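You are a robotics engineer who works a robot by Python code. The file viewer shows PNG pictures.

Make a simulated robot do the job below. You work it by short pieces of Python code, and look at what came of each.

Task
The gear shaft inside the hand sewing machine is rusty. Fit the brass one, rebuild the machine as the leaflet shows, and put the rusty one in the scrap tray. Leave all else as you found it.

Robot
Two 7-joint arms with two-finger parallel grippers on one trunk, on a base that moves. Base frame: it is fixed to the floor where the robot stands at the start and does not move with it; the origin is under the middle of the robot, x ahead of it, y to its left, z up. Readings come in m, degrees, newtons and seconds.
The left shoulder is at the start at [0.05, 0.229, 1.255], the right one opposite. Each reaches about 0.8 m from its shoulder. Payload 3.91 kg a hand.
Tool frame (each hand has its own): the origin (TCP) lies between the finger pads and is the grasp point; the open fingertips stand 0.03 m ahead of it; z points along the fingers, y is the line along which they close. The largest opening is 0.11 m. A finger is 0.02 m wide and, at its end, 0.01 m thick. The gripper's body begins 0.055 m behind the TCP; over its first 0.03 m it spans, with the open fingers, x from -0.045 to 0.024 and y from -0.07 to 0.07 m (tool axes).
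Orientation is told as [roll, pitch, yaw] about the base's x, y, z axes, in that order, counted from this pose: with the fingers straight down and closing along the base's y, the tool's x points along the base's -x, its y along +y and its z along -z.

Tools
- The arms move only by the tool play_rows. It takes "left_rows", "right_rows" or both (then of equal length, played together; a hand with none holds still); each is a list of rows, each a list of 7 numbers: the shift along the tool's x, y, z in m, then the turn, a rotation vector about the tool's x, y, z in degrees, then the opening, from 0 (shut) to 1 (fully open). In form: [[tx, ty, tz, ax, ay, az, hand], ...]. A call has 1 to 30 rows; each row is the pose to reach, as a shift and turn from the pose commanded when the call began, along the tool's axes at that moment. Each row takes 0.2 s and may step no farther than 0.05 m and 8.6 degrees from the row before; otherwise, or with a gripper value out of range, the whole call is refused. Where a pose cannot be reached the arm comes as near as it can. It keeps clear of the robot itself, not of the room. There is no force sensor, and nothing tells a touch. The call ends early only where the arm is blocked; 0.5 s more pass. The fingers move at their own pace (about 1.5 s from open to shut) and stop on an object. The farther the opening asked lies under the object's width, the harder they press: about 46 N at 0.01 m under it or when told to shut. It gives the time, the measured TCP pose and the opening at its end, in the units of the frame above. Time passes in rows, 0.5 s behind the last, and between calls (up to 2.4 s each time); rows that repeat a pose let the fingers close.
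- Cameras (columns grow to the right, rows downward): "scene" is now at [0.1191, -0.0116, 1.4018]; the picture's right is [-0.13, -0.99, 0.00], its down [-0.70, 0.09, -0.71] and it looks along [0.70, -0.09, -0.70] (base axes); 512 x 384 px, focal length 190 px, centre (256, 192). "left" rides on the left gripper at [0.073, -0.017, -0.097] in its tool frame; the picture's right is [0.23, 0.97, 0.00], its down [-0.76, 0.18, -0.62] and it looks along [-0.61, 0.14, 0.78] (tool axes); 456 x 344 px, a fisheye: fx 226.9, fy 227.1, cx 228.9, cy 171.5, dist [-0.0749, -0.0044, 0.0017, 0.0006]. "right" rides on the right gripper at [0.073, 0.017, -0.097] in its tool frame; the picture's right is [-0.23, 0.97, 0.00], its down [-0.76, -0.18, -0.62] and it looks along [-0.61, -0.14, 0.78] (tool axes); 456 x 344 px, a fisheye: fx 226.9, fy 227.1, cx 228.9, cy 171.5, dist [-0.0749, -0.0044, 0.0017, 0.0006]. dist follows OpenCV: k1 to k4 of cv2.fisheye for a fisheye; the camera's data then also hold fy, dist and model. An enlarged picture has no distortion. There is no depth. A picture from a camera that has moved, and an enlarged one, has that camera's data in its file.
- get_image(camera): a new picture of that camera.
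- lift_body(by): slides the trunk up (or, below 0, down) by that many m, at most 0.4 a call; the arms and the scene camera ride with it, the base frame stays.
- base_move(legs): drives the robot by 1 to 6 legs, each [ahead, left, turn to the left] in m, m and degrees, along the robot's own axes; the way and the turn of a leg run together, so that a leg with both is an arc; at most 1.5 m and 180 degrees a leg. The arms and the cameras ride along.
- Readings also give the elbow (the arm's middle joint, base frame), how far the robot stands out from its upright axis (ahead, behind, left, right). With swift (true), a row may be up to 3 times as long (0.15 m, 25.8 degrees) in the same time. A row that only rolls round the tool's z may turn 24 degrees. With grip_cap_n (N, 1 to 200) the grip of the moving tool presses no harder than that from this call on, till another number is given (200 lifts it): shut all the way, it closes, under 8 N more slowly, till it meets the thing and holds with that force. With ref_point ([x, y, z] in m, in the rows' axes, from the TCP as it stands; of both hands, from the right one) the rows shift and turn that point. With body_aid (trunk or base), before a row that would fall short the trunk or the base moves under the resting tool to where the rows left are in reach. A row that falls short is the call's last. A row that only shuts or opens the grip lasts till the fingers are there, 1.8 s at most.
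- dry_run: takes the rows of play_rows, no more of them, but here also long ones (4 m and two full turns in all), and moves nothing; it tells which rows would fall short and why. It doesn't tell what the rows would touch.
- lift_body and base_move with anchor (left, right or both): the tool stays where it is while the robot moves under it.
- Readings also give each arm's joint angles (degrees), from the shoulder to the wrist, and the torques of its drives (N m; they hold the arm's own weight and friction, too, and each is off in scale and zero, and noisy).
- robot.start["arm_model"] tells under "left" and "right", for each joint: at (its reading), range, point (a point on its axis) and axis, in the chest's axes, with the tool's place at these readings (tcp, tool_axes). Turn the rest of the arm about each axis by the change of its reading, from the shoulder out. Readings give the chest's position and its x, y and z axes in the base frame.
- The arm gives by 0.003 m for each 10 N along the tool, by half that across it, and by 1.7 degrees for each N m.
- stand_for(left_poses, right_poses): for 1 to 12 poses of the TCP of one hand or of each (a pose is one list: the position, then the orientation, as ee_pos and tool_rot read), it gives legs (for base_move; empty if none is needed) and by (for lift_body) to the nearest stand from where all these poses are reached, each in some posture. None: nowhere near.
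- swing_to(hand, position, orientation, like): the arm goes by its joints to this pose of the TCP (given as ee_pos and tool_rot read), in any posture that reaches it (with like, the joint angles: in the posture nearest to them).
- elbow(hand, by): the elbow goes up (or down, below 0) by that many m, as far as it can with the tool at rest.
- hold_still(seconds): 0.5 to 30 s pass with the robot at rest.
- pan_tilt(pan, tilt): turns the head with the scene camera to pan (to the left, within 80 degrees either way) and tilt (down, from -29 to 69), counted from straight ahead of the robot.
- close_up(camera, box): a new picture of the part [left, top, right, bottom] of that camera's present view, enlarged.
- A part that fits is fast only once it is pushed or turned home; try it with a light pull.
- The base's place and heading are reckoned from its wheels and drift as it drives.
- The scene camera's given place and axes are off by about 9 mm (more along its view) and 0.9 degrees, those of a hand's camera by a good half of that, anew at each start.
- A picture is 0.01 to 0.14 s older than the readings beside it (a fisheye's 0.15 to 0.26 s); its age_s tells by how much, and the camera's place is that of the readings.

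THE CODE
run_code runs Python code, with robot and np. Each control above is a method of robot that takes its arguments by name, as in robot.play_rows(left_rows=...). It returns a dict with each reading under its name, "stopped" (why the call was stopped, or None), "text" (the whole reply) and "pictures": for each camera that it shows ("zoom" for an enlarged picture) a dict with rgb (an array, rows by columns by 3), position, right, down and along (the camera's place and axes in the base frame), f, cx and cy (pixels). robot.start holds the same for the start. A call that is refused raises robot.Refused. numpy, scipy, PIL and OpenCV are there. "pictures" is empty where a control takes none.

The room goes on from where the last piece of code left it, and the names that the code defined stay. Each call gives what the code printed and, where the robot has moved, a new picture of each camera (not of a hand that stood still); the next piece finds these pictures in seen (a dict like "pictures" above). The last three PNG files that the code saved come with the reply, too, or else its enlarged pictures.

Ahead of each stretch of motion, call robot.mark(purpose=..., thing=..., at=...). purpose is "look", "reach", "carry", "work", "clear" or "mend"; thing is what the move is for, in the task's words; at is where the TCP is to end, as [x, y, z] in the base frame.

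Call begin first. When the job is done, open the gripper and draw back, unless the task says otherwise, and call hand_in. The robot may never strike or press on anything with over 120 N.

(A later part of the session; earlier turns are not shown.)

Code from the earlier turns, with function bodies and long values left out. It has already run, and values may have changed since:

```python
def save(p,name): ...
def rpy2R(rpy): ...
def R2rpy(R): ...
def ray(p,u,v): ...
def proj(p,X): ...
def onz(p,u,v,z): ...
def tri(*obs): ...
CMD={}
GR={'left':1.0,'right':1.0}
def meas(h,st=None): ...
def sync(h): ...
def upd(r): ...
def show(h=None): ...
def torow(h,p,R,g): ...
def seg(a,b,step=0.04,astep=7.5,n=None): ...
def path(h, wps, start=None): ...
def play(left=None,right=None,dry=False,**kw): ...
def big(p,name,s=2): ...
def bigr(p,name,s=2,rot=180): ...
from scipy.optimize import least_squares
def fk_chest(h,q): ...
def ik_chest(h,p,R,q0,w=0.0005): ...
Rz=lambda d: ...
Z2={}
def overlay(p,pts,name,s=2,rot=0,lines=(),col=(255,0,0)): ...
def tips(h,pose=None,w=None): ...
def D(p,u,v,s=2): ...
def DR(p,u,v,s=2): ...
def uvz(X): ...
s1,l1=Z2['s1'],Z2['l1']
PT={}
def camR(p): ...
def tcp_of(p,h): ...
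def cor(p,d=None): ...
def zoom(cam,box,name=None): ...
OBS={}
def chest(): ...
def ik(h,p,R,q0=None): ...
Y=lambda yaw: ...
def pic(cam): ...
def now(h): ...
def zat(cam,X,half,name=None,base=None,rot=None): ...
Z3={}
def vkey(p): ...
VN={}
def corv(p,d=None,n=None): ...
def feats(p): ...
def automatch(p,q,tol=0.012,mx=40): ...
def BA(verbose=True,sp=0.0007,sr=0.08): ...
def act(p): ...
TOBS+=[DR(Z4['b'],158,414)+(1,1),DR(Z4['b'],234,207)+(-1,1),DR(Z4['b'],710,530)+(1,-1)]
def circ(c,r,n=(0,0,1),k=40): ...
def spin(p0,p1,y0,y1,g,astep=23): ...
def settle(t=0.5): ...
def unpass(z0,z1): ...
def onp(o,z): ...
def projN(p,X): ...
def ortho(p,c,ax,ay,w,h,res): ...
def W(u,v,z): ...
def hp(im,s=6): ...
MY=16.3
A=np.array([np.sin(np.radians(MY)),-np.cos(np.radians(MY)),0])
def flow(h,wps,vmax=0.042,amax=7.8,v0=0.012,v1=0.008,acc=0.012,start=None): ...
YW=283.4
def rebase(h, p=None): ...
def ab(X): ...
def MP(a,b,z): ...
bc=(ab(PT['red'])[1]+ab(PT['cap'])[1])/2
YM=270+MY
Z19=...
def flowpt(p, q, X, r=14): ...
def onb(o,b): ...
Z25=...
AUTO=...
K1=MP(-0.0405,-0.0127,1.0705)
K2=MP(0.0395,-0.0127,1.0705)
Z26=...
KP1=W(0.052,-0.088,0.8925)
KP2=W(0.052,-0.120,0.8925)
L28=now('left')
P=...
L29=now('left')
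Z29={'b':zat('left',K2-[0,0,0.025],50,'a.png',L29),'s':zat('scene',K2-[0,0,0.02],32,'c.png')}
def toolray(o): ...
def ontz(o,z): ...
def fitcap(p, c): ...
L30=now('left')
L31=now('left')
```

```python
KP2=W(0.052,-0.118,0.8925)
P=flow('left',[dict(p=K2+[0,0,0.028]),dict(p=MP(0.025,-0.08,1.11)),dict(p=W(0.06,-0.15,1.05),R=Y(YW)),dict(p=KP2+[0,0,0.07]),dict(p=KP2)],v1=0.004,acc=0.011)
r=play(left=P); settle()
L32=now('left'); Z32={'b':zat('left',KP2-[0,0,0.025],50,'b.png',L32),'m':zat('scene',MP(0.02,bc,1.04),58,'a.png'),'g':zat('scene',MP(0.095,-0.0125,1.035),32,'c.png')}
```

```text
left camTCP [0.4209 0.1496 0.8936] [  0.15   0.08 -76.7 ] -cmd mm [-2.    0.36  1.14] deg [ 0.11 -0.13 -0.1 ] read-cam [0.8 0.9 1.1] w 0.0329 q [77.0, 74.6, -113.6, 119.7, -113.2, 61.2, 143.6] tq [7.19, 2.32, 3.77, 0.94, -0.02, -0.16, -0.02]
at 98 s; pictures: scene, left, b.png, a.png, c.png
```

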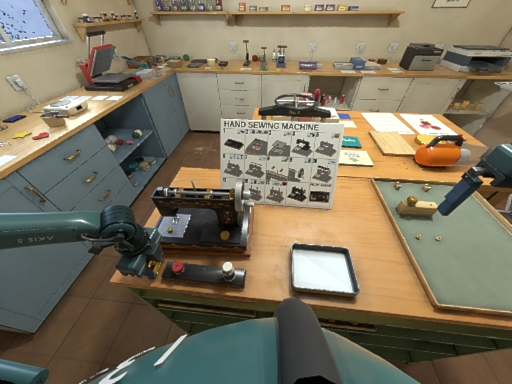

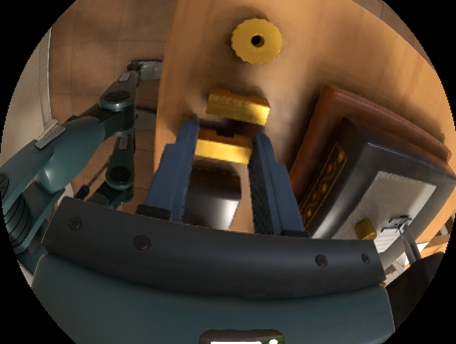

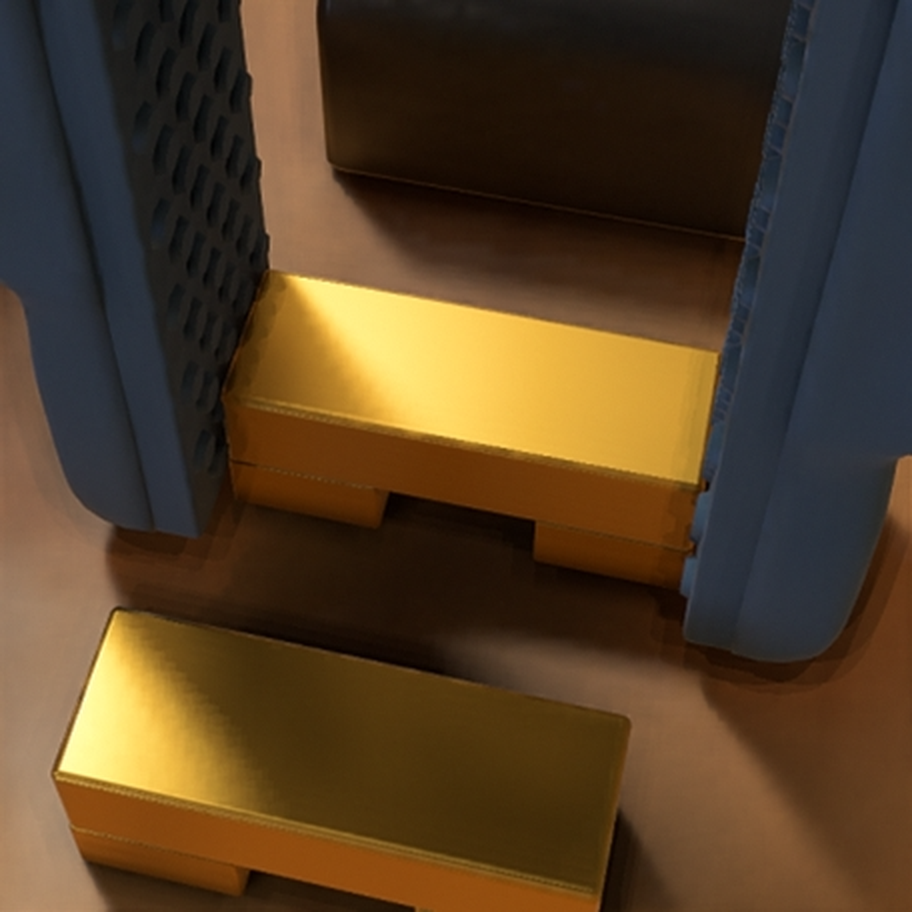

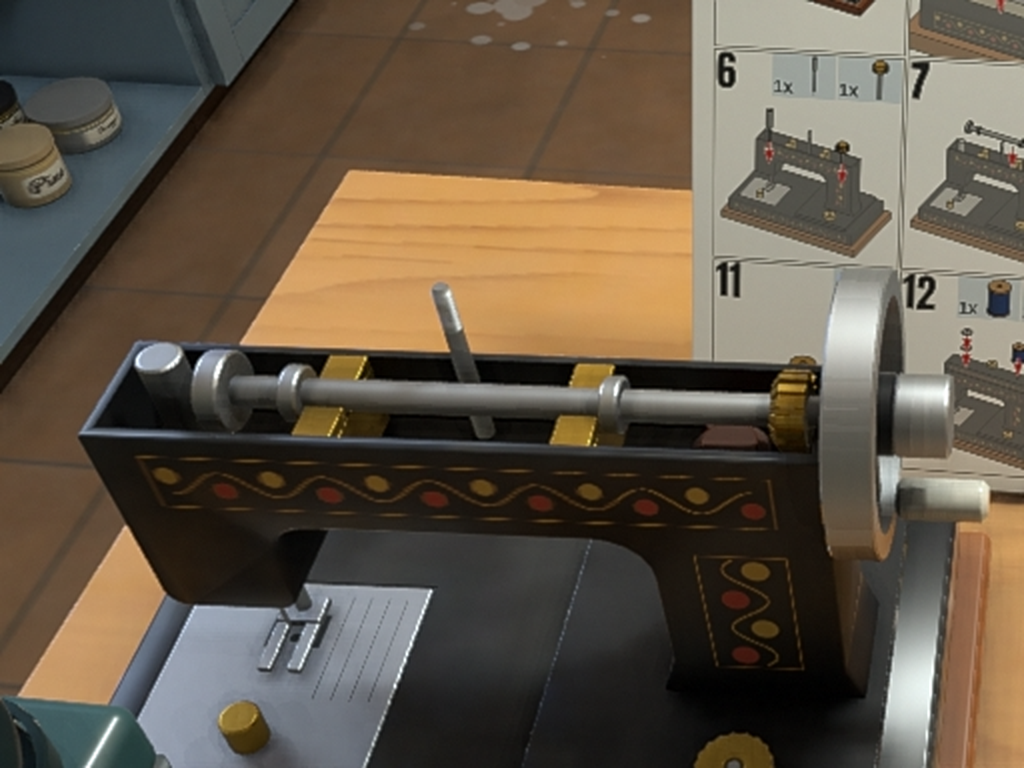

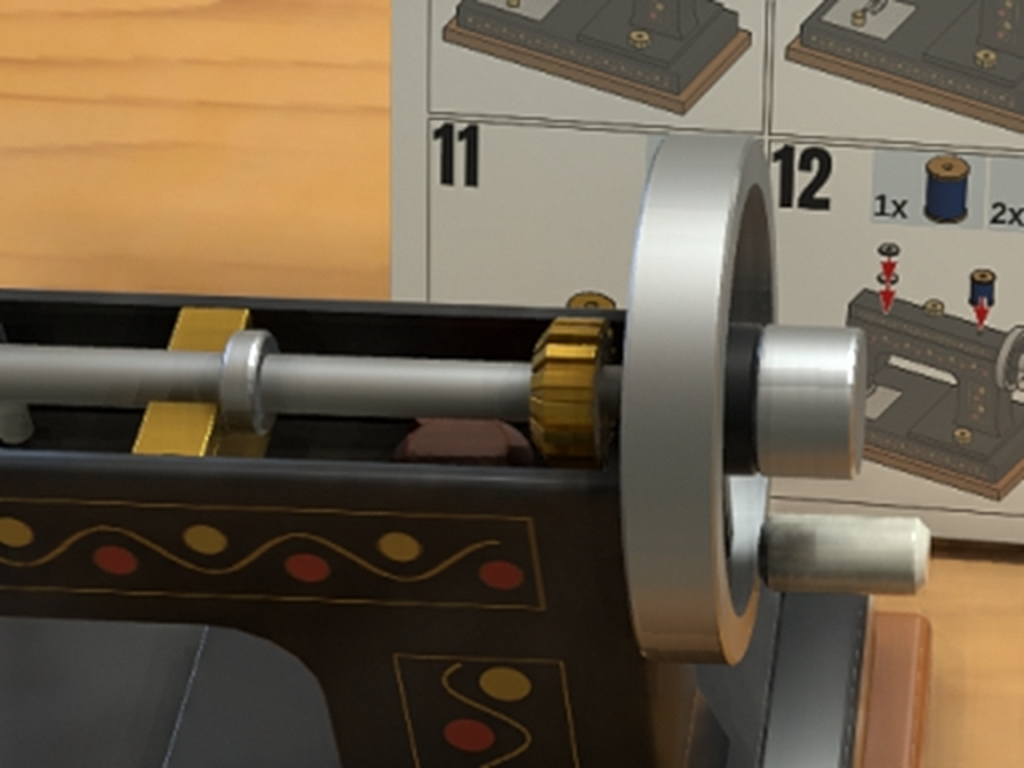

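```python
KP2_ACT=act(L32)
OFFL=np.array([-0.0008,0.0021,-0.0004])
SG=MP(0.075,-0.0127,1.063)
robot.mark(purpose='clear',thing='right bearing cap',at=list(map(float,KP2+[0,0,0.05])))
r=play(left=[(KP2,Y(YW),0.44)])
robot.mark(purpose='reach',thing='main shaft',at=list(map(float,SG)))
P=flow('left',[dict(p=KP2+[0,0,0.05]),dict(p=W(0.07,-0.18,1.06),R=Y(YM),g=0.3),dict(p=MP(0.055,-0.065,1.125),g=0.135),dict(p=SG-OFFL+[0,0,0.05]),dict(p=SG-OFFL+[0,0,0.018])],v1=0.005,acc=0.011)
r=play(left=P); settle()
L33=now('left'); Z33={'b':zat('left',SG-[0,0,0.03],55,'a.png',L33),'a':zat('left',MP(0.04,bc,1.04),110,'b.png',L33),'c':zoom('left',[290,100,420,230]),'s':zat('scene',SG-[0,0,0.02],32,'c.png')}
```

```text
left camTCP [0.6079 0.0139 1.0812] [  0.32  -0.01 -73.86] -cmd mm [-0.64  0.87 -0.19] deg [ 0.08 -0.31 -0.16] read-cam [ 0.6  0.4 -0. ] w 0.0153 q [98.6, 38.1, -100.5, 98.0, -84.2, 83.9, 153.5] tq [13.92, 0.52, 5.42, -0.85, -0.02, 0.06, 0.03]
at 103 s; pictures: scene, left, a.png, b.png, c.png
```

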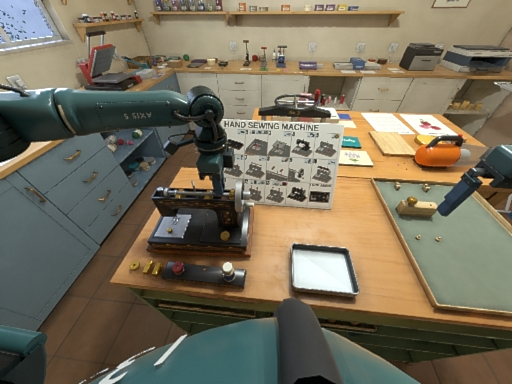

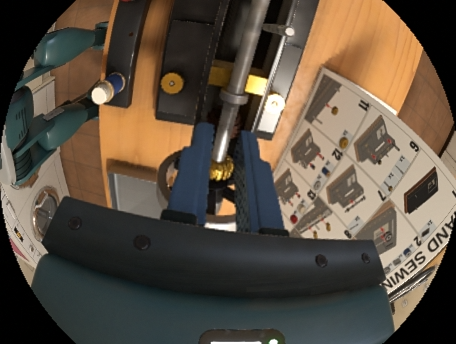

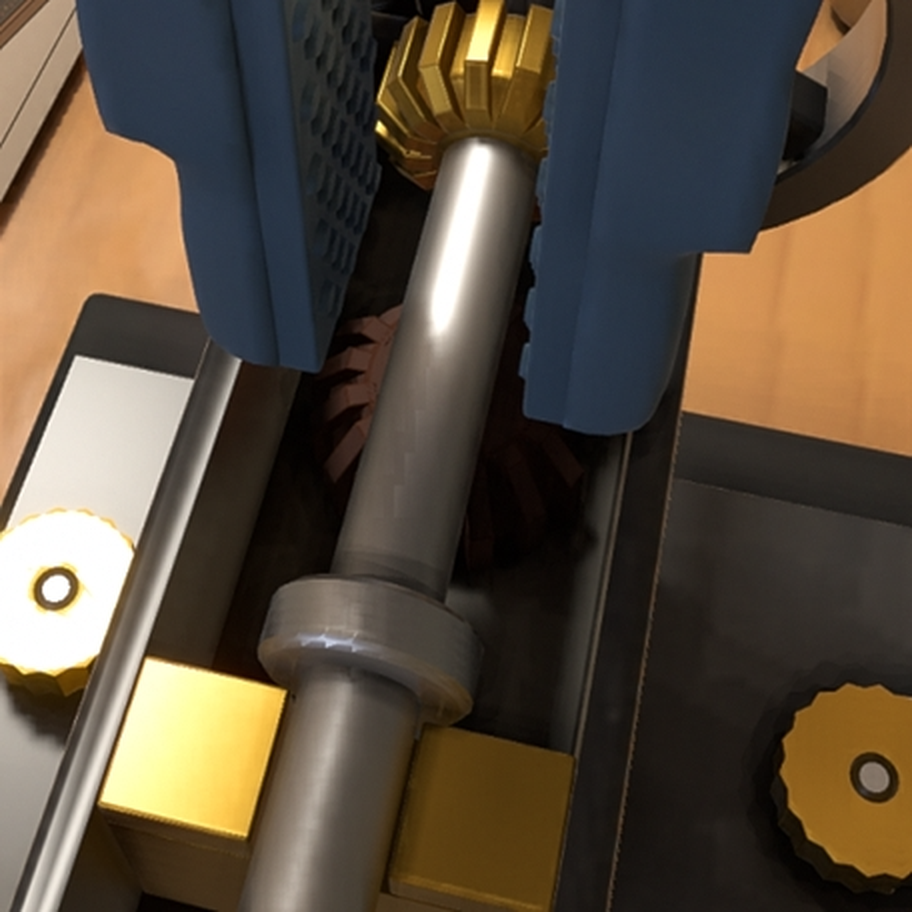

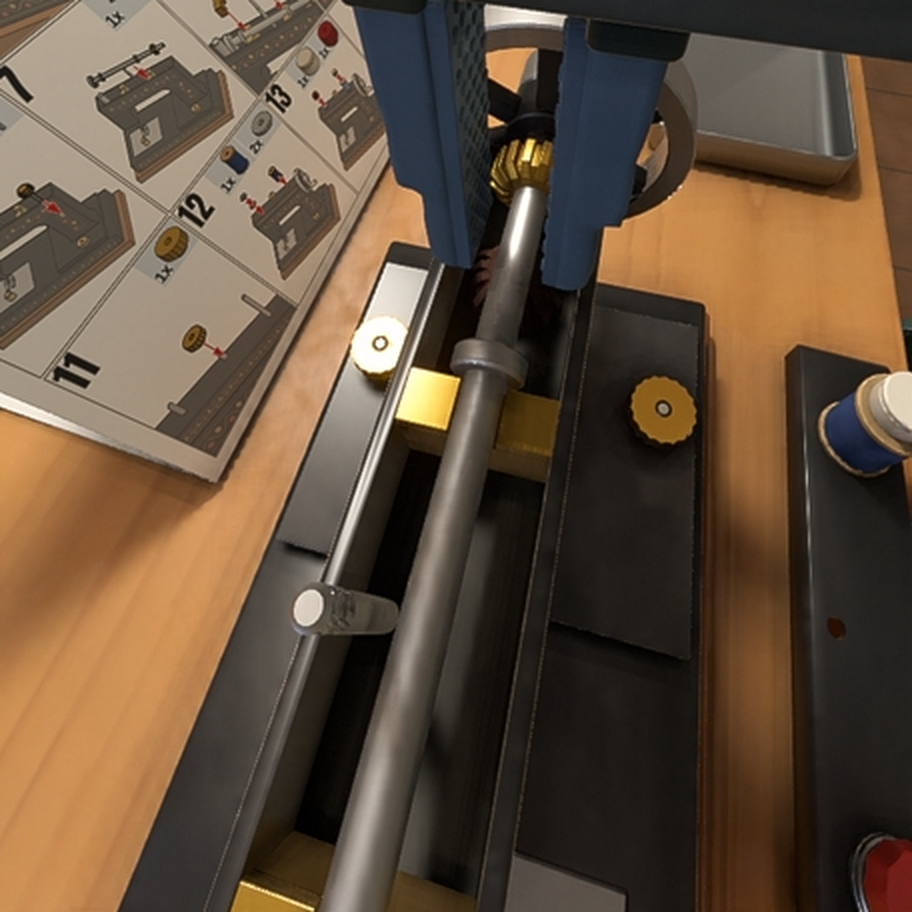

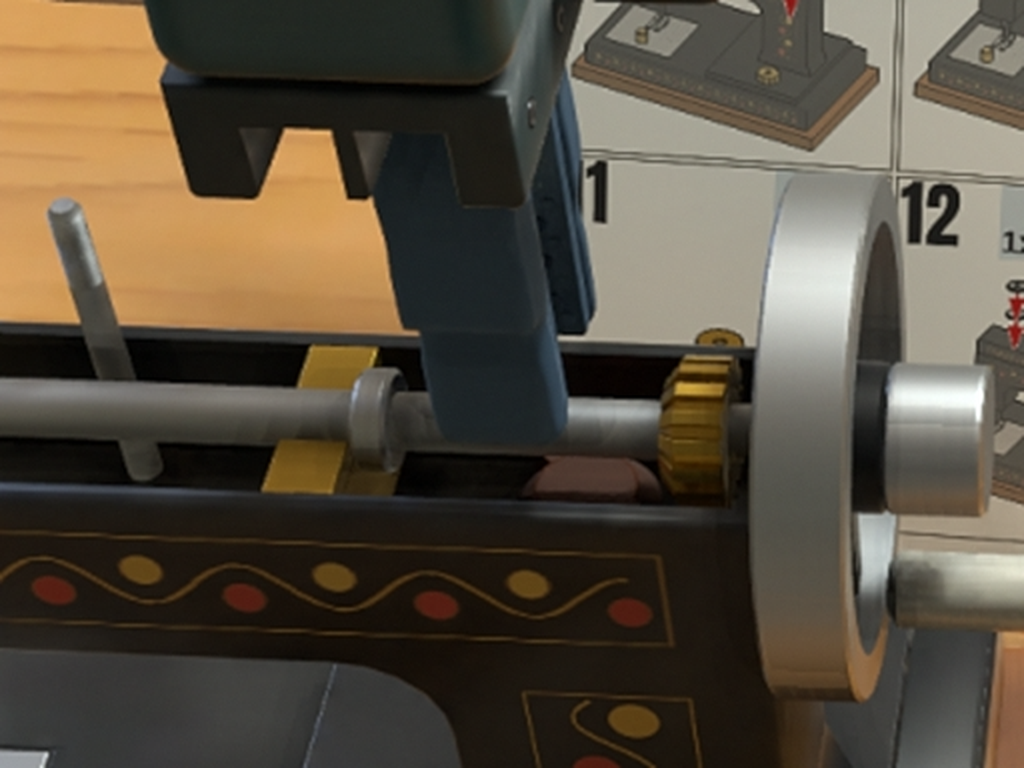

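```python
a,b,s=Z33['a'],Z33['b'],Z33['s']
OBS['nut']+=[DR(a,307,608),D(s,62,207)]
OBS['bnut']+=[DR(b,873,777)]; OBS['bnut2']+=[DR(b,56,588)]
OBS['s2BR']=[DR(b,148,658),D(s,377,347)]; OBS['s2bR']=[DR(b,286,690)+(),DR(a,461,378)]; del OBS['s2bR']
OBS['s2fR']=[DR(b,426,726),D(s,347,442)]; OBS['s2BL']=[DR(b,100,803),D(s,310,346)]; OBS['s2fL']=[DR(b,392,880),D(s,280,440)]
for p,q in [(Z33['c'],Z19['c']),(Z33['c'],Z25['c']),(Z33['s'],Z25['s']),(Z33['s'],s1),(Z33['c'],Z2['s4'])]:
    m=automatch(p,q,tol=0.004,mx=15); print(len(m),end=' '); AUTO+=m
BA(verbose=False); print(VN[vkey(L33)]*1000)
t=act(L33); print('TCP',ab(t[0]),R2rpy(t[1]))
for k in OBS:
    if k[:2] in('s2','nu','bn'): print(k,ab(PT[k]),tri(*[(corv(p),u,v) for p,u,v in OBS[k]])[1][-2:])
for z in (1.036,1.038):
  print([np.round(ab(onp(DR(b,*uv),z))*1000,1) for uv in [(441,160),(534,180),(334,570),(448,595)]])
print('walls',[np.round(ab(onp(DR(b,*uv),1.038))*1000,1) for uv in [(240,362),(210,342),(628,445),(680,445)]])
print('tips',[np.round(ontz(DR(b,*uv),0.03)*1000,1) for uv in [(320,372),(215,350),(523,415),(650,420)]])
print('shaft sil in scene',[np.round(ab(onb(D(s,*uv),-0.0127))*1000,1) for uv in [(620,398),(620,454),(661,425),(352,420),(400,420)]])
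```

```text
15 15 15 15 15 left mm [ 1.82 -1.56  4.53] deg [-0.29  0.27  0.12] sd [0.2 0.2 0.5] [0.08 0.08 0.07]
right mm [ 5.59 -0.78  6.49] deg [-0.29  0.37 -0.39] sd [0.8 0.4 0.5] [0.15 0.27 0.11]
scene mm [0.03 1.31 9.39] deg [ 0.62 -0.12  0.43] sd [1.3 1.  1.1] [0.11 0.12 0.08]
median px 0.0619417954870748 finger [-0.3772  0.6851] tipres [ 0.  -0.4 -0.6  0.7 -0.3  0.5 -0.4 -2.2  0.3  0.3  0.2  0.3 -1.  -0.8
  0.7  0.1  0.3  0.4 -0.8  0.4  0.2  1.   0.6 -0.2  0.6  0.6  0.4 -0.3]
[-0.332   0.0951 -0.3745  0.3967  0.884  -0.2048]
TCP [ 0.076  -0.0133  1.0808] [  0.2732   0.0223 -73.871 ]
nut [-0.0003 -0.0004  1.0722] [array([-0.2,  0.2]), array([ 0.5, -0.1])]
bnut [ 0.0845 -0.0726  0.9304] [array([-0.2,  0. ]), array([-0.5, -0.5])]
bnut2 [0.085  0.0476 0.9294] [array([-0.1,  0.1]), array([-0.9, -0.7])]
s2BR [0.0453 0.0048 1.0369] [array([0. , 0.1]), array([-0.,  0.])]
s2fR [ 0.0452 -0.0184  1.0366] [array([0.2, 0.4]), array([-0.2,  0.1])]
s2BL [0.0338 0.0047 1.037 ] [array([-0.5, -1.3]), array([ 0.5, -0.4])]
s2fL [ 0.0337 -0.0184  1.0365] [array([0.2, 0.4]), array([-0.2,  0.1])]
[array([  99.7,   -7.6, 1036. ]), array([  99.4,  -17.1, 1036. ]), array([  56.2,   -7.9, 1036. ]), array([  56.2,  -17.8, 1036. ])]
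[array([  98.3,   -7.9, 1038. ]), array([  98. ,  -17.3, 1038. ]), array([  55.4,   -8.2, 1038. ]), array([  55.4,  -17.9, 1038. ])]
walls [array([  72.4,    5. , 1038. ]), array([  73.7,    8.3, 1038. ]), array([  72.1,  -30.4, 1038. ]), array([  73.1,  -34.8, 1038. ])]
tips [array([ 9.6,  8.3, 30. ]), array([ 9.6, 17.3, 30. ]), array([ 9.6, -8.5, 30. ]), array([  7.7, -18.5,  30. ])]
shaft sil in scene [array([  92. ,  -12.7, 1043.7]), array([  90.4,  -12.7, 1030.1]), array([  98.3,  -12.7, 1037.6]), array([  44.8,  -12.7, 1036.3]), array([  53.2,  -12.7, 1036.7])]
at 103 s; pictures: none, as the robot has not moved
```

```python
d=MP(0.076,-0.0127,1.0632)-t[0]; p0=CMD['left'][0]; SGC=p0+d
r=play(left=[(p0+[d[0],d[1],-0.003],Y(YM),0.106),(p0+[d[0],d[1],-0.007],Y(YM),0.106),(p0+[d[0],d[1],-0.011],Y(YM),0.106),(p0+[d[0],d[1],-0.015],Y(YM),0.106),(SGC,Y(YM),0.106)]); settle()
L34=now('left'); Z34={'b':zat('left',SG-[0,0,0.03],55,'a.png',L34),'s':zat('scene',SG-[0,0,0.02],32,'c.png')}
```

```text
left camTCP [0.6101 0.0149 1.0642] [  0.16   0.12 -73.89] -cmd mm [0.96 1.74 0.38] deg [ 0.16 -0.13 -0.19] read-cam [-0.7 -0.7  0.1] w 0.0112 q [96.9, 37.9, -101.3, 97.6, -85.7, 82.3, 153.4] tq [14.09, 0.9, 5.61, -0.56, -0.02, 0.06, 0.02]
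at 105 s; pictures: scene, left, a.png, c.png
```

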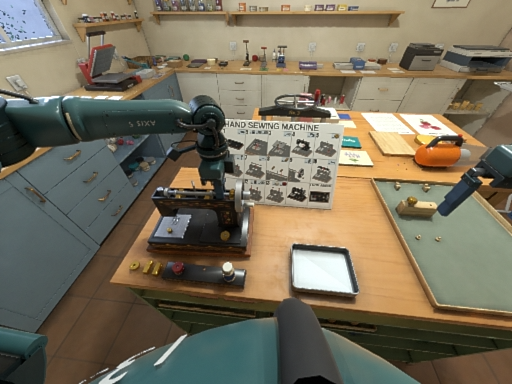

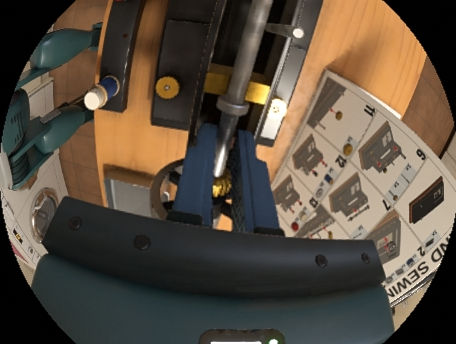

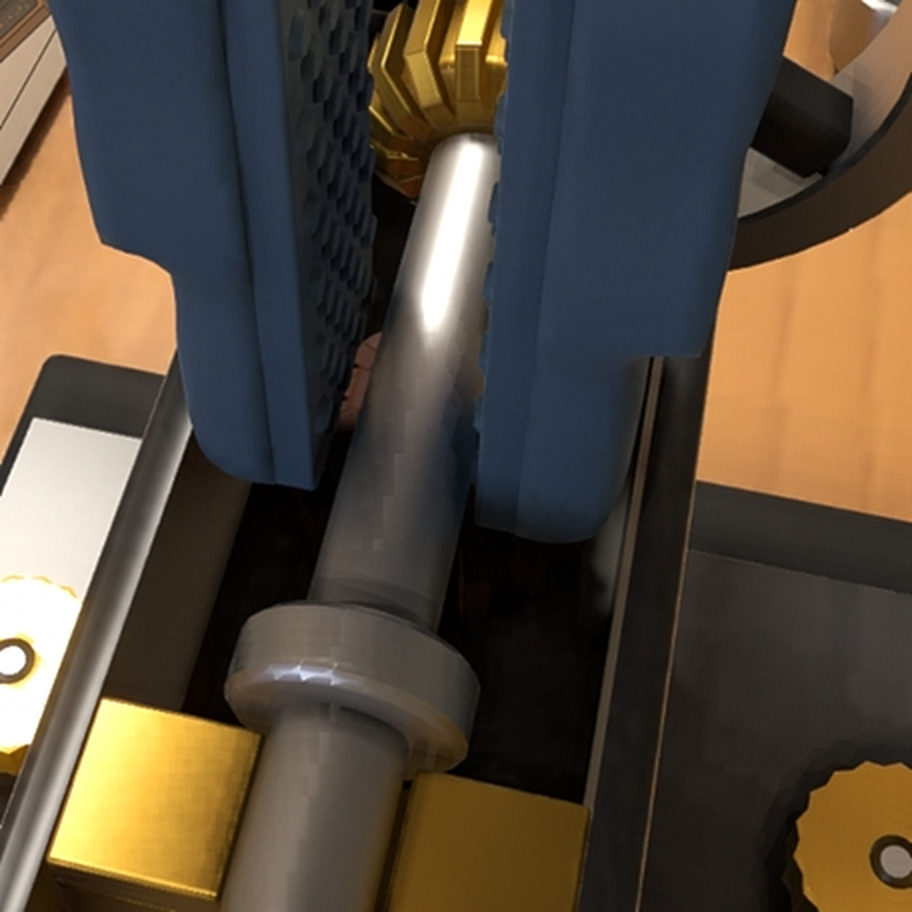

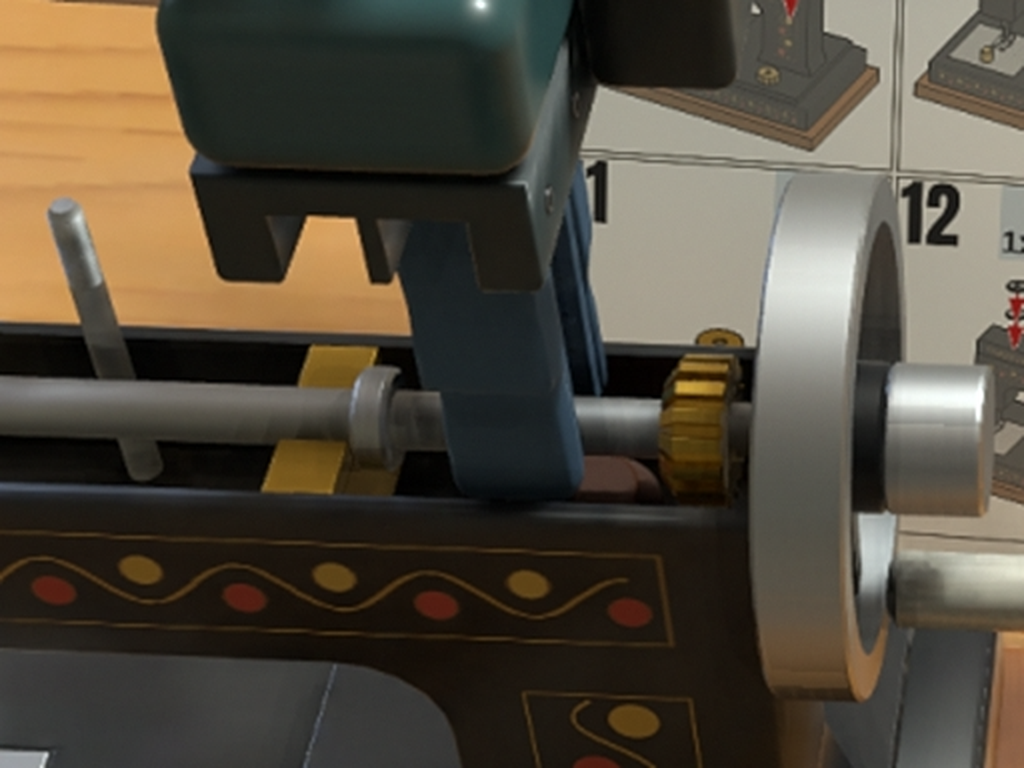

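```python
SGC=SGC-[0,0,0.003]
r=play(left=[(SGC,Y(YM),0.106),(SGC,Y(YM),0.0)],grip_cap_n=60); settle()
L35=now('left'); Z35={'b':zat('left',SG-[0,0,0.03],55,'a.png',L35),'a':zat('left',MP(0.04,bc,1.04),110,None,L35),'c':zoom('left',[290,100,420,230]),'s':zat('scene',MP(0.02,bc,1.04),58),'g':zat('scene',SG-[0,0,0.02],32)}
robot.mark(purpose='carry',thing='main shaft',at=list(map(float,MP(-0.16,-0.03,1.17))))
r=play(left=path('left',[dict(p=SGC+[0,0,0.006],n=3)])); settle()
L36=now('left'); Z36={'b':zat('left',SG-[0,0,0.03],55,'b.png',L36),'s':zat('scene',MP(0.02,bc,1.04),58,'c.png')}
```

```text
left camTCP [0.6084 0.0156 1.062 ] [  0.11   0.09 -73.96] -cmd mm [-0.7   2.43  1.2 ] deg [ 0.12 -0.08 -0.26] read-cam [ 1.  1. -1.] w 0.009 q [96.6, 38.0, -101.4, 97.4, -85.8, 82.1, 153.2] tq [14.0, 0.65, 5.66, -1.38, -0.55, -0.25, 0.01]
left camTCP [0.611  0.016  1.0646] [  0.18   0.16 -73.77] -cmd mm [ 1.92  2.8  -2.27] deg [ 0.2  -0.13 -0.07] read-cam [-1.8 -0.2  1.1] w 0.009 q [97.0, 37.9, -101.1, 97.6, -85.6, 82.5, 153.4] tq [15.69, 0.63, 7.1, -0.59, -0.01, 0.0, 0.01]
at 107 s; pictures: scene, a.png, b.png, c.png
```

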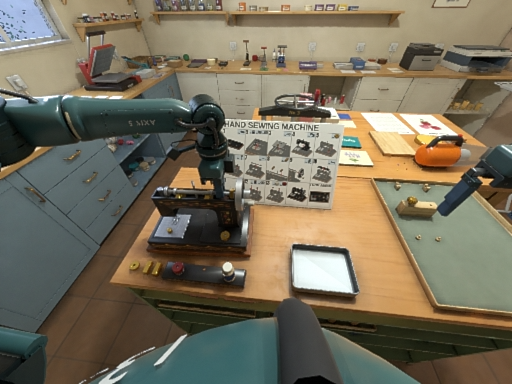

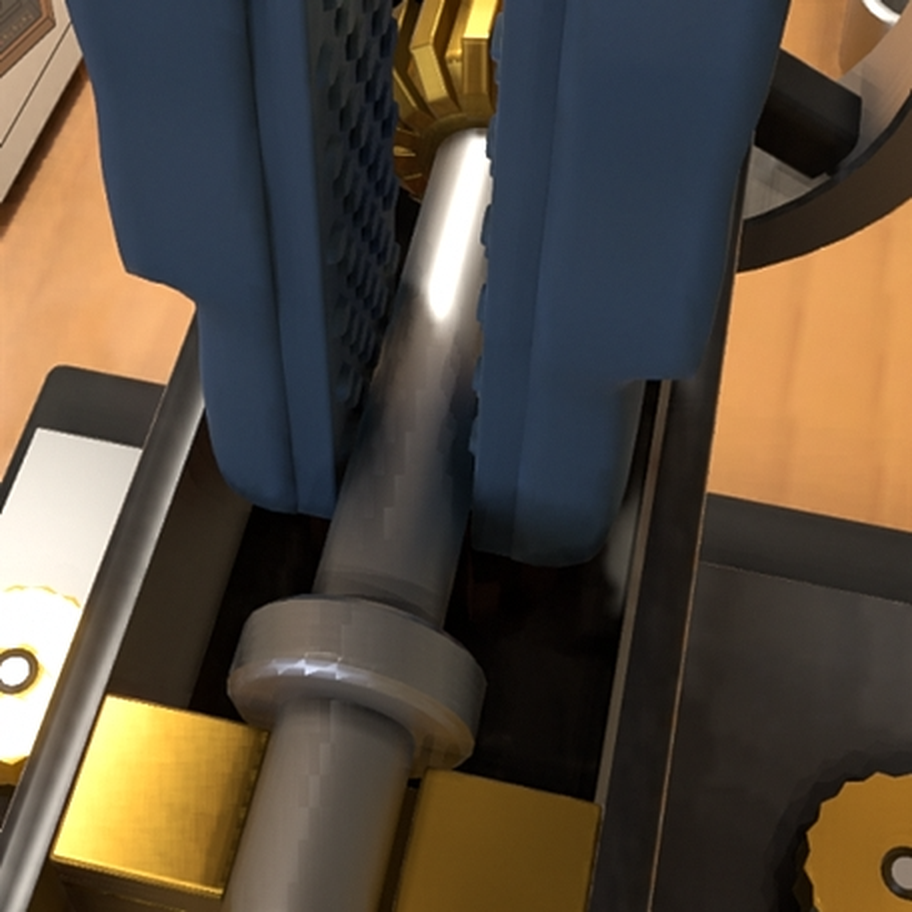

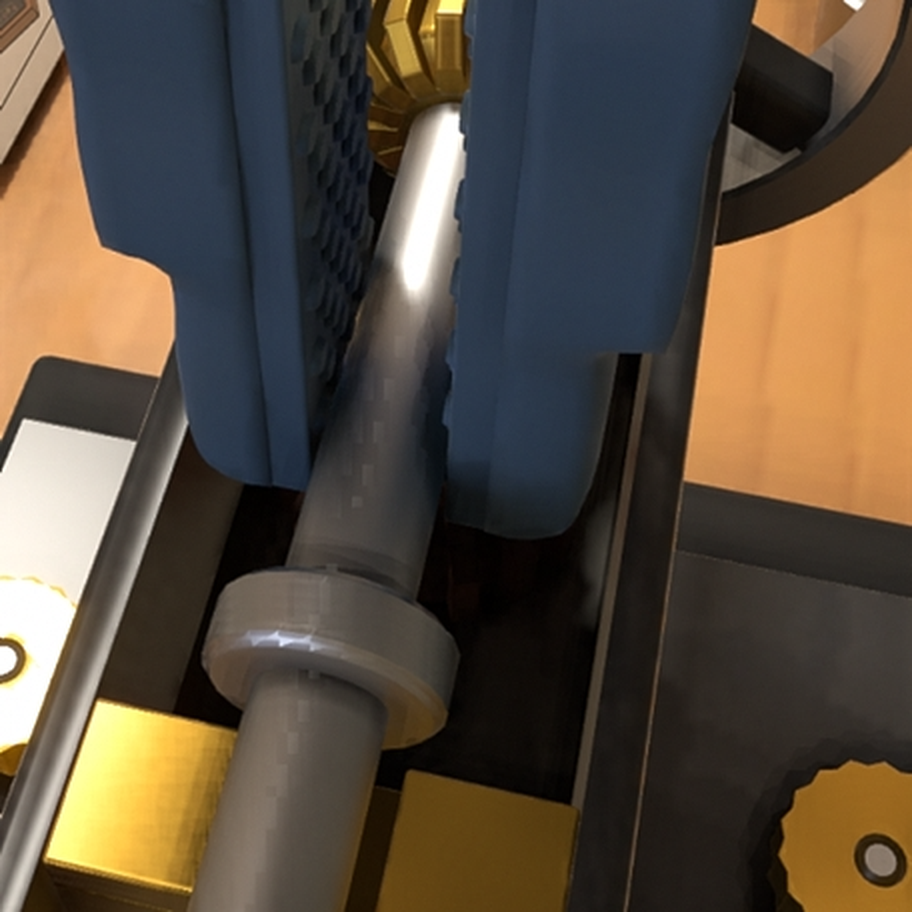

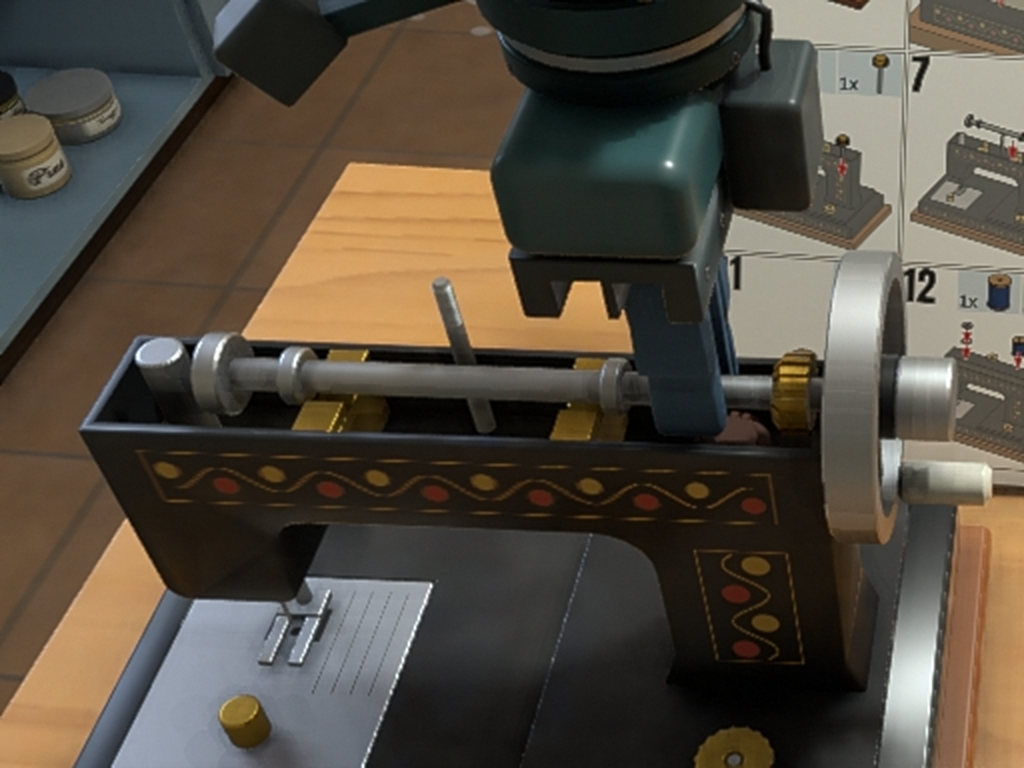

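```python
HOLD=MP(-0.16,-0.03,1.17)
PL=flow('left',[dict(p=SGC+[0,0,0.06]),dict(p=SGC+[0,0,0.10]-0.01*A),dict(p=MP(0.0,-0.02,1.172)),dict(p=HOLD)],vmax=0.03,v0=0.006,acc=0.006,v1=0.006)
GH=MP(0.085,-0.0127,1.115)
PR=flow('right',[dict(p=MP(0.2,-0.02,1.16),R=Y(MY),g=0.36),dict(p=GH+[0,0,0.03]),dict(p=GH)],v1=0.006)
print(len(PL),len(PR))
k=max(0,len(PL)+3-len(PR)); PR=[(CMD['right'][0],CMD['right'][1],GR['right'])]*k+PR
PL2=PL+[PL[-1]]*(len(PR)-len(PL))
print([round(ab(r_[0])[0]-ab(l_[0])[0],2) for l_,r_ in zip(PL2,PR)])
d=play(left=PL,right=PR,dry=True)
if 'every row is in reach' in d['text']:
    robot.mark(purpose='reach',thing='rusty gear shaft',at=list(map(float,MP(0.085,-0.0127,1.04))))
    r=play(left=PL,right=PR); settle()
    R1=now('right'); L37=now('left')
    ZR1={'a':zat('right',MP(0.07,bc,1.03),110,'a.png',R1),'b':zat('right',MP(0.085,bc,1.025),40,'b.png',R1),'c':zoom('right',[160,130,290,235]),'s':zat('scene',MP(0.085,bc,1.05),32,'c.png')}
```

```text
15 18
[np.float64(0.5), np.float64(0.48), np.float64(0.45), np.float64(0.41), np.float64(0.38), np.float64(0.37), np.float64(0.37), np.float64(0.36), np.float64(0.36), np.float64(0.35), np.float64(0.34), np.float64(0.33), np.float64(0.31), np.float64(0.28), np.float64(0.25), np.float64(0.25), np.float64(0.25), np.float64(0.25)]
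every row is in reach
right camTCP [0.6099 0.0068 1.1165] [ 0.03  0.24 16.4 ] -cmd mm [-0.73  1.29  1.48] deg [-0.04  0.24  0.1 ] read-cam [ 1.1 -0.7 -1. ] w 0.0395 q [92.2, -17.8, -85.0, 48.5, -91.1, 94.7, -118.3] tq [18.97, 0.39, 6.82, 0.06, -0.03, 0.05, 0.04]
left camTCP [0.5254 0.2384 1.1697] [  0.23   0.11 -73.91] -cmd mm [ 0.16  2.59 -0.27] deg [ 0.17 -0.19 -0.21] read-cam [-2.5  0.3  1.2] w 0.009 q [107.7, 70.4, -95.6, 97.7, -82.8, 100.1, 122.1] tq [11.89, -2.69, 6.81, -0.99, 0.0, 0.05, 0.03]
at 112 s; pictures: scene, right, left, a.png, b.png, c.png
```

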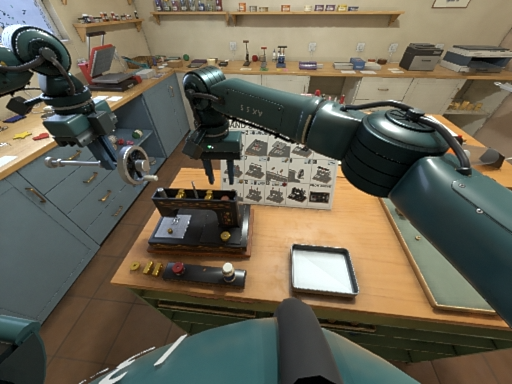

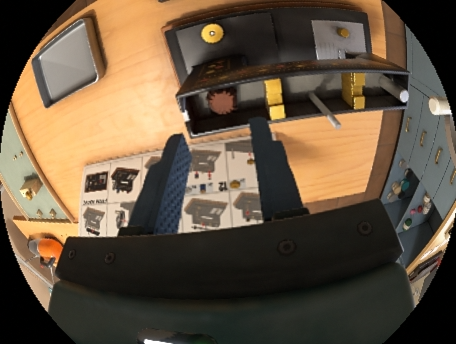

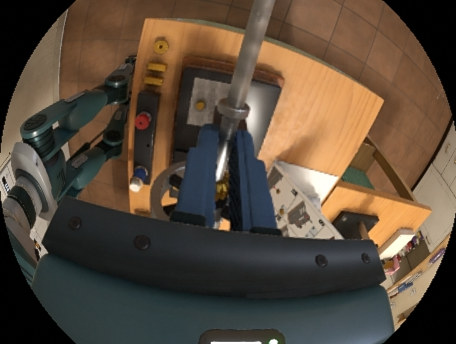

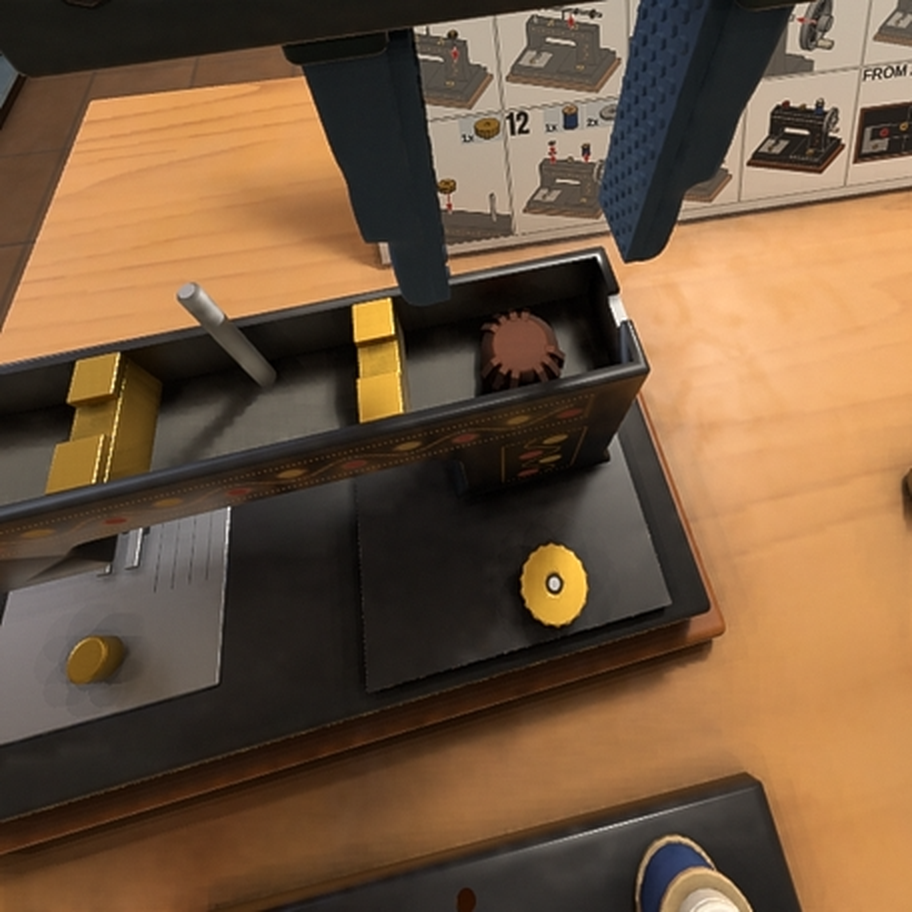

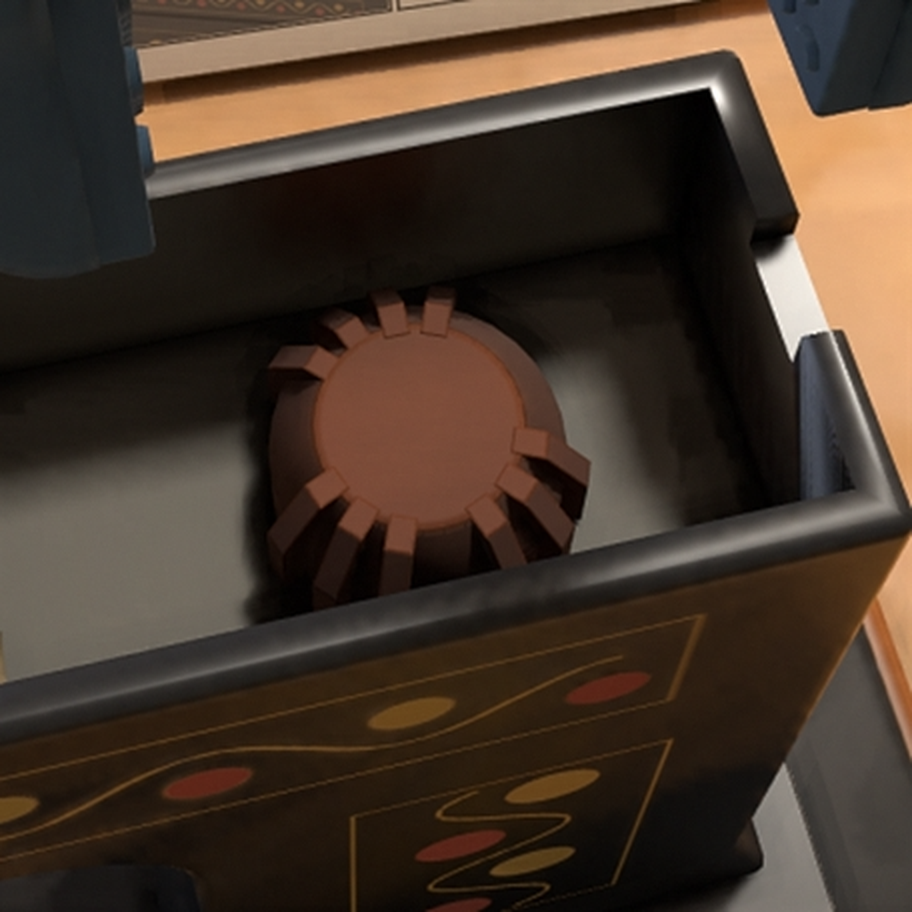

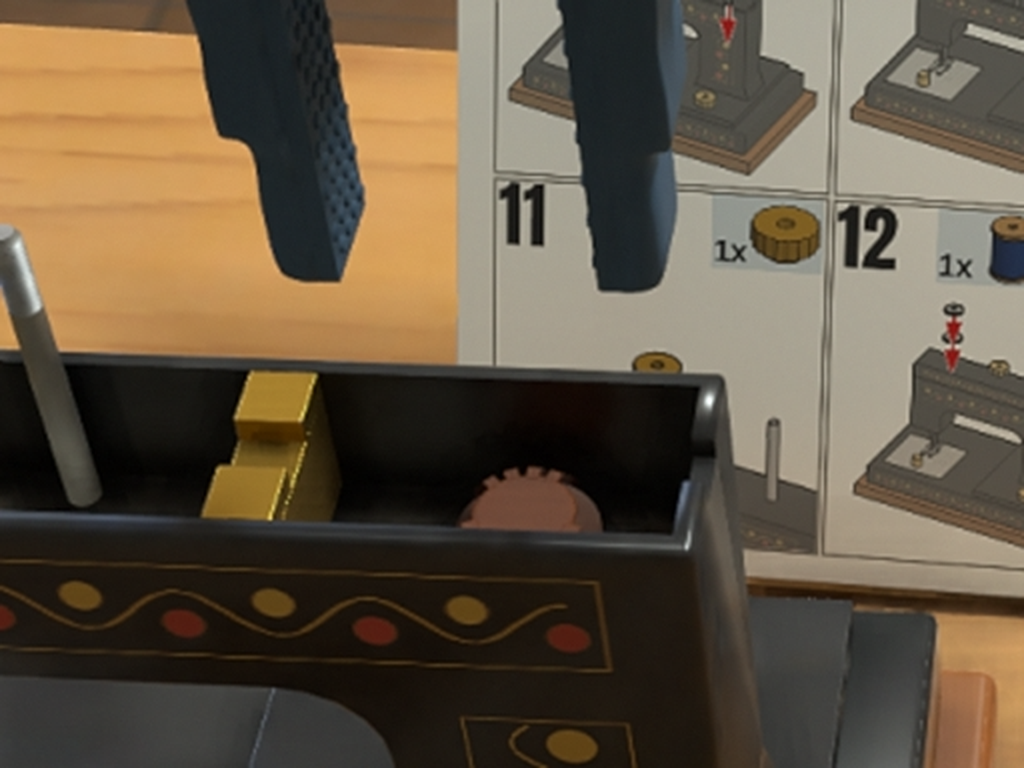

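```python
a,b,s=ZR1['a'],ZR1['b'],ZR1['s']
for k,uv in dict(nut=(187,291),bnut=(554,583),np2=(219,685),np3=(231,507),fp1=(367,691),fp2=(671,603),s2BR=(391,298),s2BL=(353,303),s2fL=(357,379),s2fR=(398,373),tbl=(91,100)).items(): OBS[k].append(DR(a,*uv))
for k,uv in dict(s2BL=(248,372),s2BR=(319,373),s2fL=(217,465),s2fR=(288,467)).items(): OBS[k].append(D(s,*uv))
OBS['rust']=[DR(b,419,425),D(s,524,512)]
TOBS+=[DR(b,156,249)+(1,1),DR(b,817,117)+(1,-1)]
for p,q in [(ZR1['c'],Z3['c']),(ZR1['c'],Z2['s4']),(ZR1['a'],Z3['a']),(ZR1['s'],Z25['s']),(ZR1['s'],Z33['s']),(ZR1['c'],Z33['c']),(ZR1['b'],ZR1['s']),(ZR1['c'],Z3['d'])]:
    m=automatch(p,q,tol=0.005,mx=15); print(len(m),end=' '); AUTO+=m
BA(verbose=False); print(VN[vkey(R1)]*1000)
t=act(R1); print('TCP',ab(t[0]),R2rpy(t[1]))
for k in ('nut','rust','s2BR','s2BL','s2fL','s2fR','bnut','np2'): print(k,ab(PT[k]),tri(*[(corv(p),u,v) for p,u,v in OBS[k]])[1][-2:])
print('walls',[np.round(ab(onp(DR(b,*uv),1.038))*1000,1) for uv in [(711,88),(857,489),(760,220),(802,338)]])
print('floor edge',ab(onb(DR(b,300,310),0.005)),ab(onb(DR(b,670,237),0.005)))
G=PT['rust']
overlay(corv(b),[G],'a.png',rot=180,lines=[circ(G,0.009),circ(G-[0,0,0.006],0.013),circ(G-[0,0,0.006],0.015)])
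```

```text
15 15 15 15 15 15 0 15 left mm [ 1.89 -1.53  4.13] deg [-0.31  0.25  0.12] sd [0.2 0.2 0.4] [0.08 0.08 0.06]
right mm [ 5.81 -1.27  6.46] deg [-0.46  0.32 -0.37] sd [0.4 0.3 0.4] [0.11 0.13 0.08]
scene mm [-0.46  1.19  9.04] deg [ 0.64 -0.09  0.43] sd [1.2 1.  1. ] [0.11 0.11 0.08]
median px 0.06106335112734025 finger [-0.3599  0.7735] tipres [ 0.5 -0.3 -0.1  0.6 -0.7  0.4 -0.8 -2.4 -1.1  0.9 -0.7  0.8 -0.9 -0.8
  0.8  0.3  0.1  0.4 -0.7  0.4  0.3  0.9  0.8 -0.2  0.8  0.5  0.1 -0.3
  0.1 -1.3  2.   0.4]
[ 0.1706 -0.2739 -1.2689  0.4597 -0.996   0.3437]
TCP [ 0.0838 -0.0128  1.1153] [ 0.0345  0.1798 16.4224]
nut [-0.0005 -0.0005  1.0728] [array([0.5, 0.1]), array([-0.4, -0.5])]
rust [ 0.0832 -0.0125  1.022 ] [array([ 0.1, -0.2]), array([ 0.1, -0.1])]
s2BR [0.0453 0.0048 1.0373] [array([ 0.2, -0. ]), array([-0.8,  0. ])]
s2BL [0.0336 0.0046 1.0377] [array([ 0.4, -1.3]), array([ 1.2, -0.9])]
s2fL [ 0.0335 -0.0185  1.0374] [array([ 0. , -0.4]), array([ 0.7, -0. ])]
s2fR [ 0.0451 -0.0185  1.0372] [array([-0. ,  0.8]), array([-0.9,  0.6])]
bnut [ 0.0844 -0.0728  0.931 ] [array([-0.5, -0.7]), array([0.1, 0.1])]
np2 [-0.0469 -0.0744  0.9102] [array([-0.3,  0. ]), array([0.2, 0.7])]
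walls [array([ 113.1,    5.1, 1038. ]), array([ 113. ,  -30.7, 1038. ]), array([ 113.2,   -7.7, 1038. ]), array([ 113. ,  -18.2, 1038. ])]
floor edge [0.0762 0.005  1.0106] [0.1127 0.005  1.0096]
at 112 s; pictures: a.png
```

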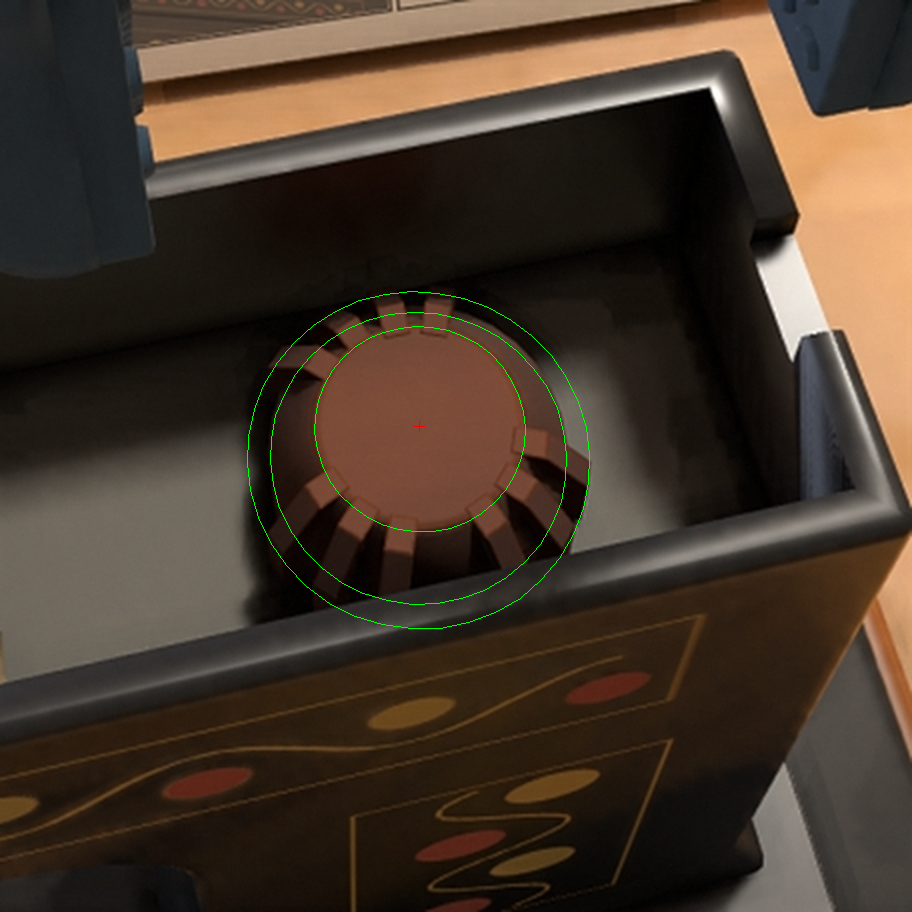

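```python
def ontx(o,x):
    oo,d=toolray(o); return oo+d*(x-oo[0])/d[0]
w=0.0153
for uv in [(523,415),(562,428),(625,433),(660,400),(690,310),(697,252),(752,250),(780,110),(815,0),(320,372),(240,355),(205,330),(183,240),(176,160),(107,131),(78,0)]:
    X=ontx(DR(Z33['b'],*uv),0.0097); print(uv,'thick',round((abs(X[1])-w/2)*1000,1),'from tip',round((0.03-X[2])*1000,1))
f=zat('right',t[0]+t[1]@[0,-0.028,0.01],45,None,R1)
L=[]
for z in (0.03,0.02,0.01,0.0,-0.01): L.append([t[0]+t[1]@[0.0097,-(0.0395/2+y),z] for y in(0,0.02)])
for y in (0,0.005,0.01,0.015,0.02): L.append([t[0]+t[1]@[0.0097,-(0.0395/2+y),z] for z in(0.03,-0.01)])
overlay(corv(f),[],'a.png',rot=180,lines=L)
```

```text
(523, 415) thick 0.9 from tip 0.1
(562, 428) thick 4.1 from tip -0.7
(625, 433) thick 9.1 from tip 0.7
(660, 400) thick 11.2 from tip 7.2
(690, 310) thick 11.7 from tip 20.8
(697, 252) thick 11.3 from tip 28.1
(752, 250) thick 14.7 from tip 29.5
(780, 110) thick 14.1 from tip 44.5
(815, 0) thick 14.3 from tip 54.3
(320, 372) thick 0.7 from tip 0.2
(240, 355) thick 7.5 from tip 0.2
(205, 330) thick 10.2 from tip 3.3
(183, 240) thick 10.6 from tip 16.5
(176, 160) thick 9.8 from tip 27.1
(107, 131) thick 14.7 from tip 29.0
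(78, 0) thick 14.4 from tip 42.9
at 112 s; pictures: a.png
```

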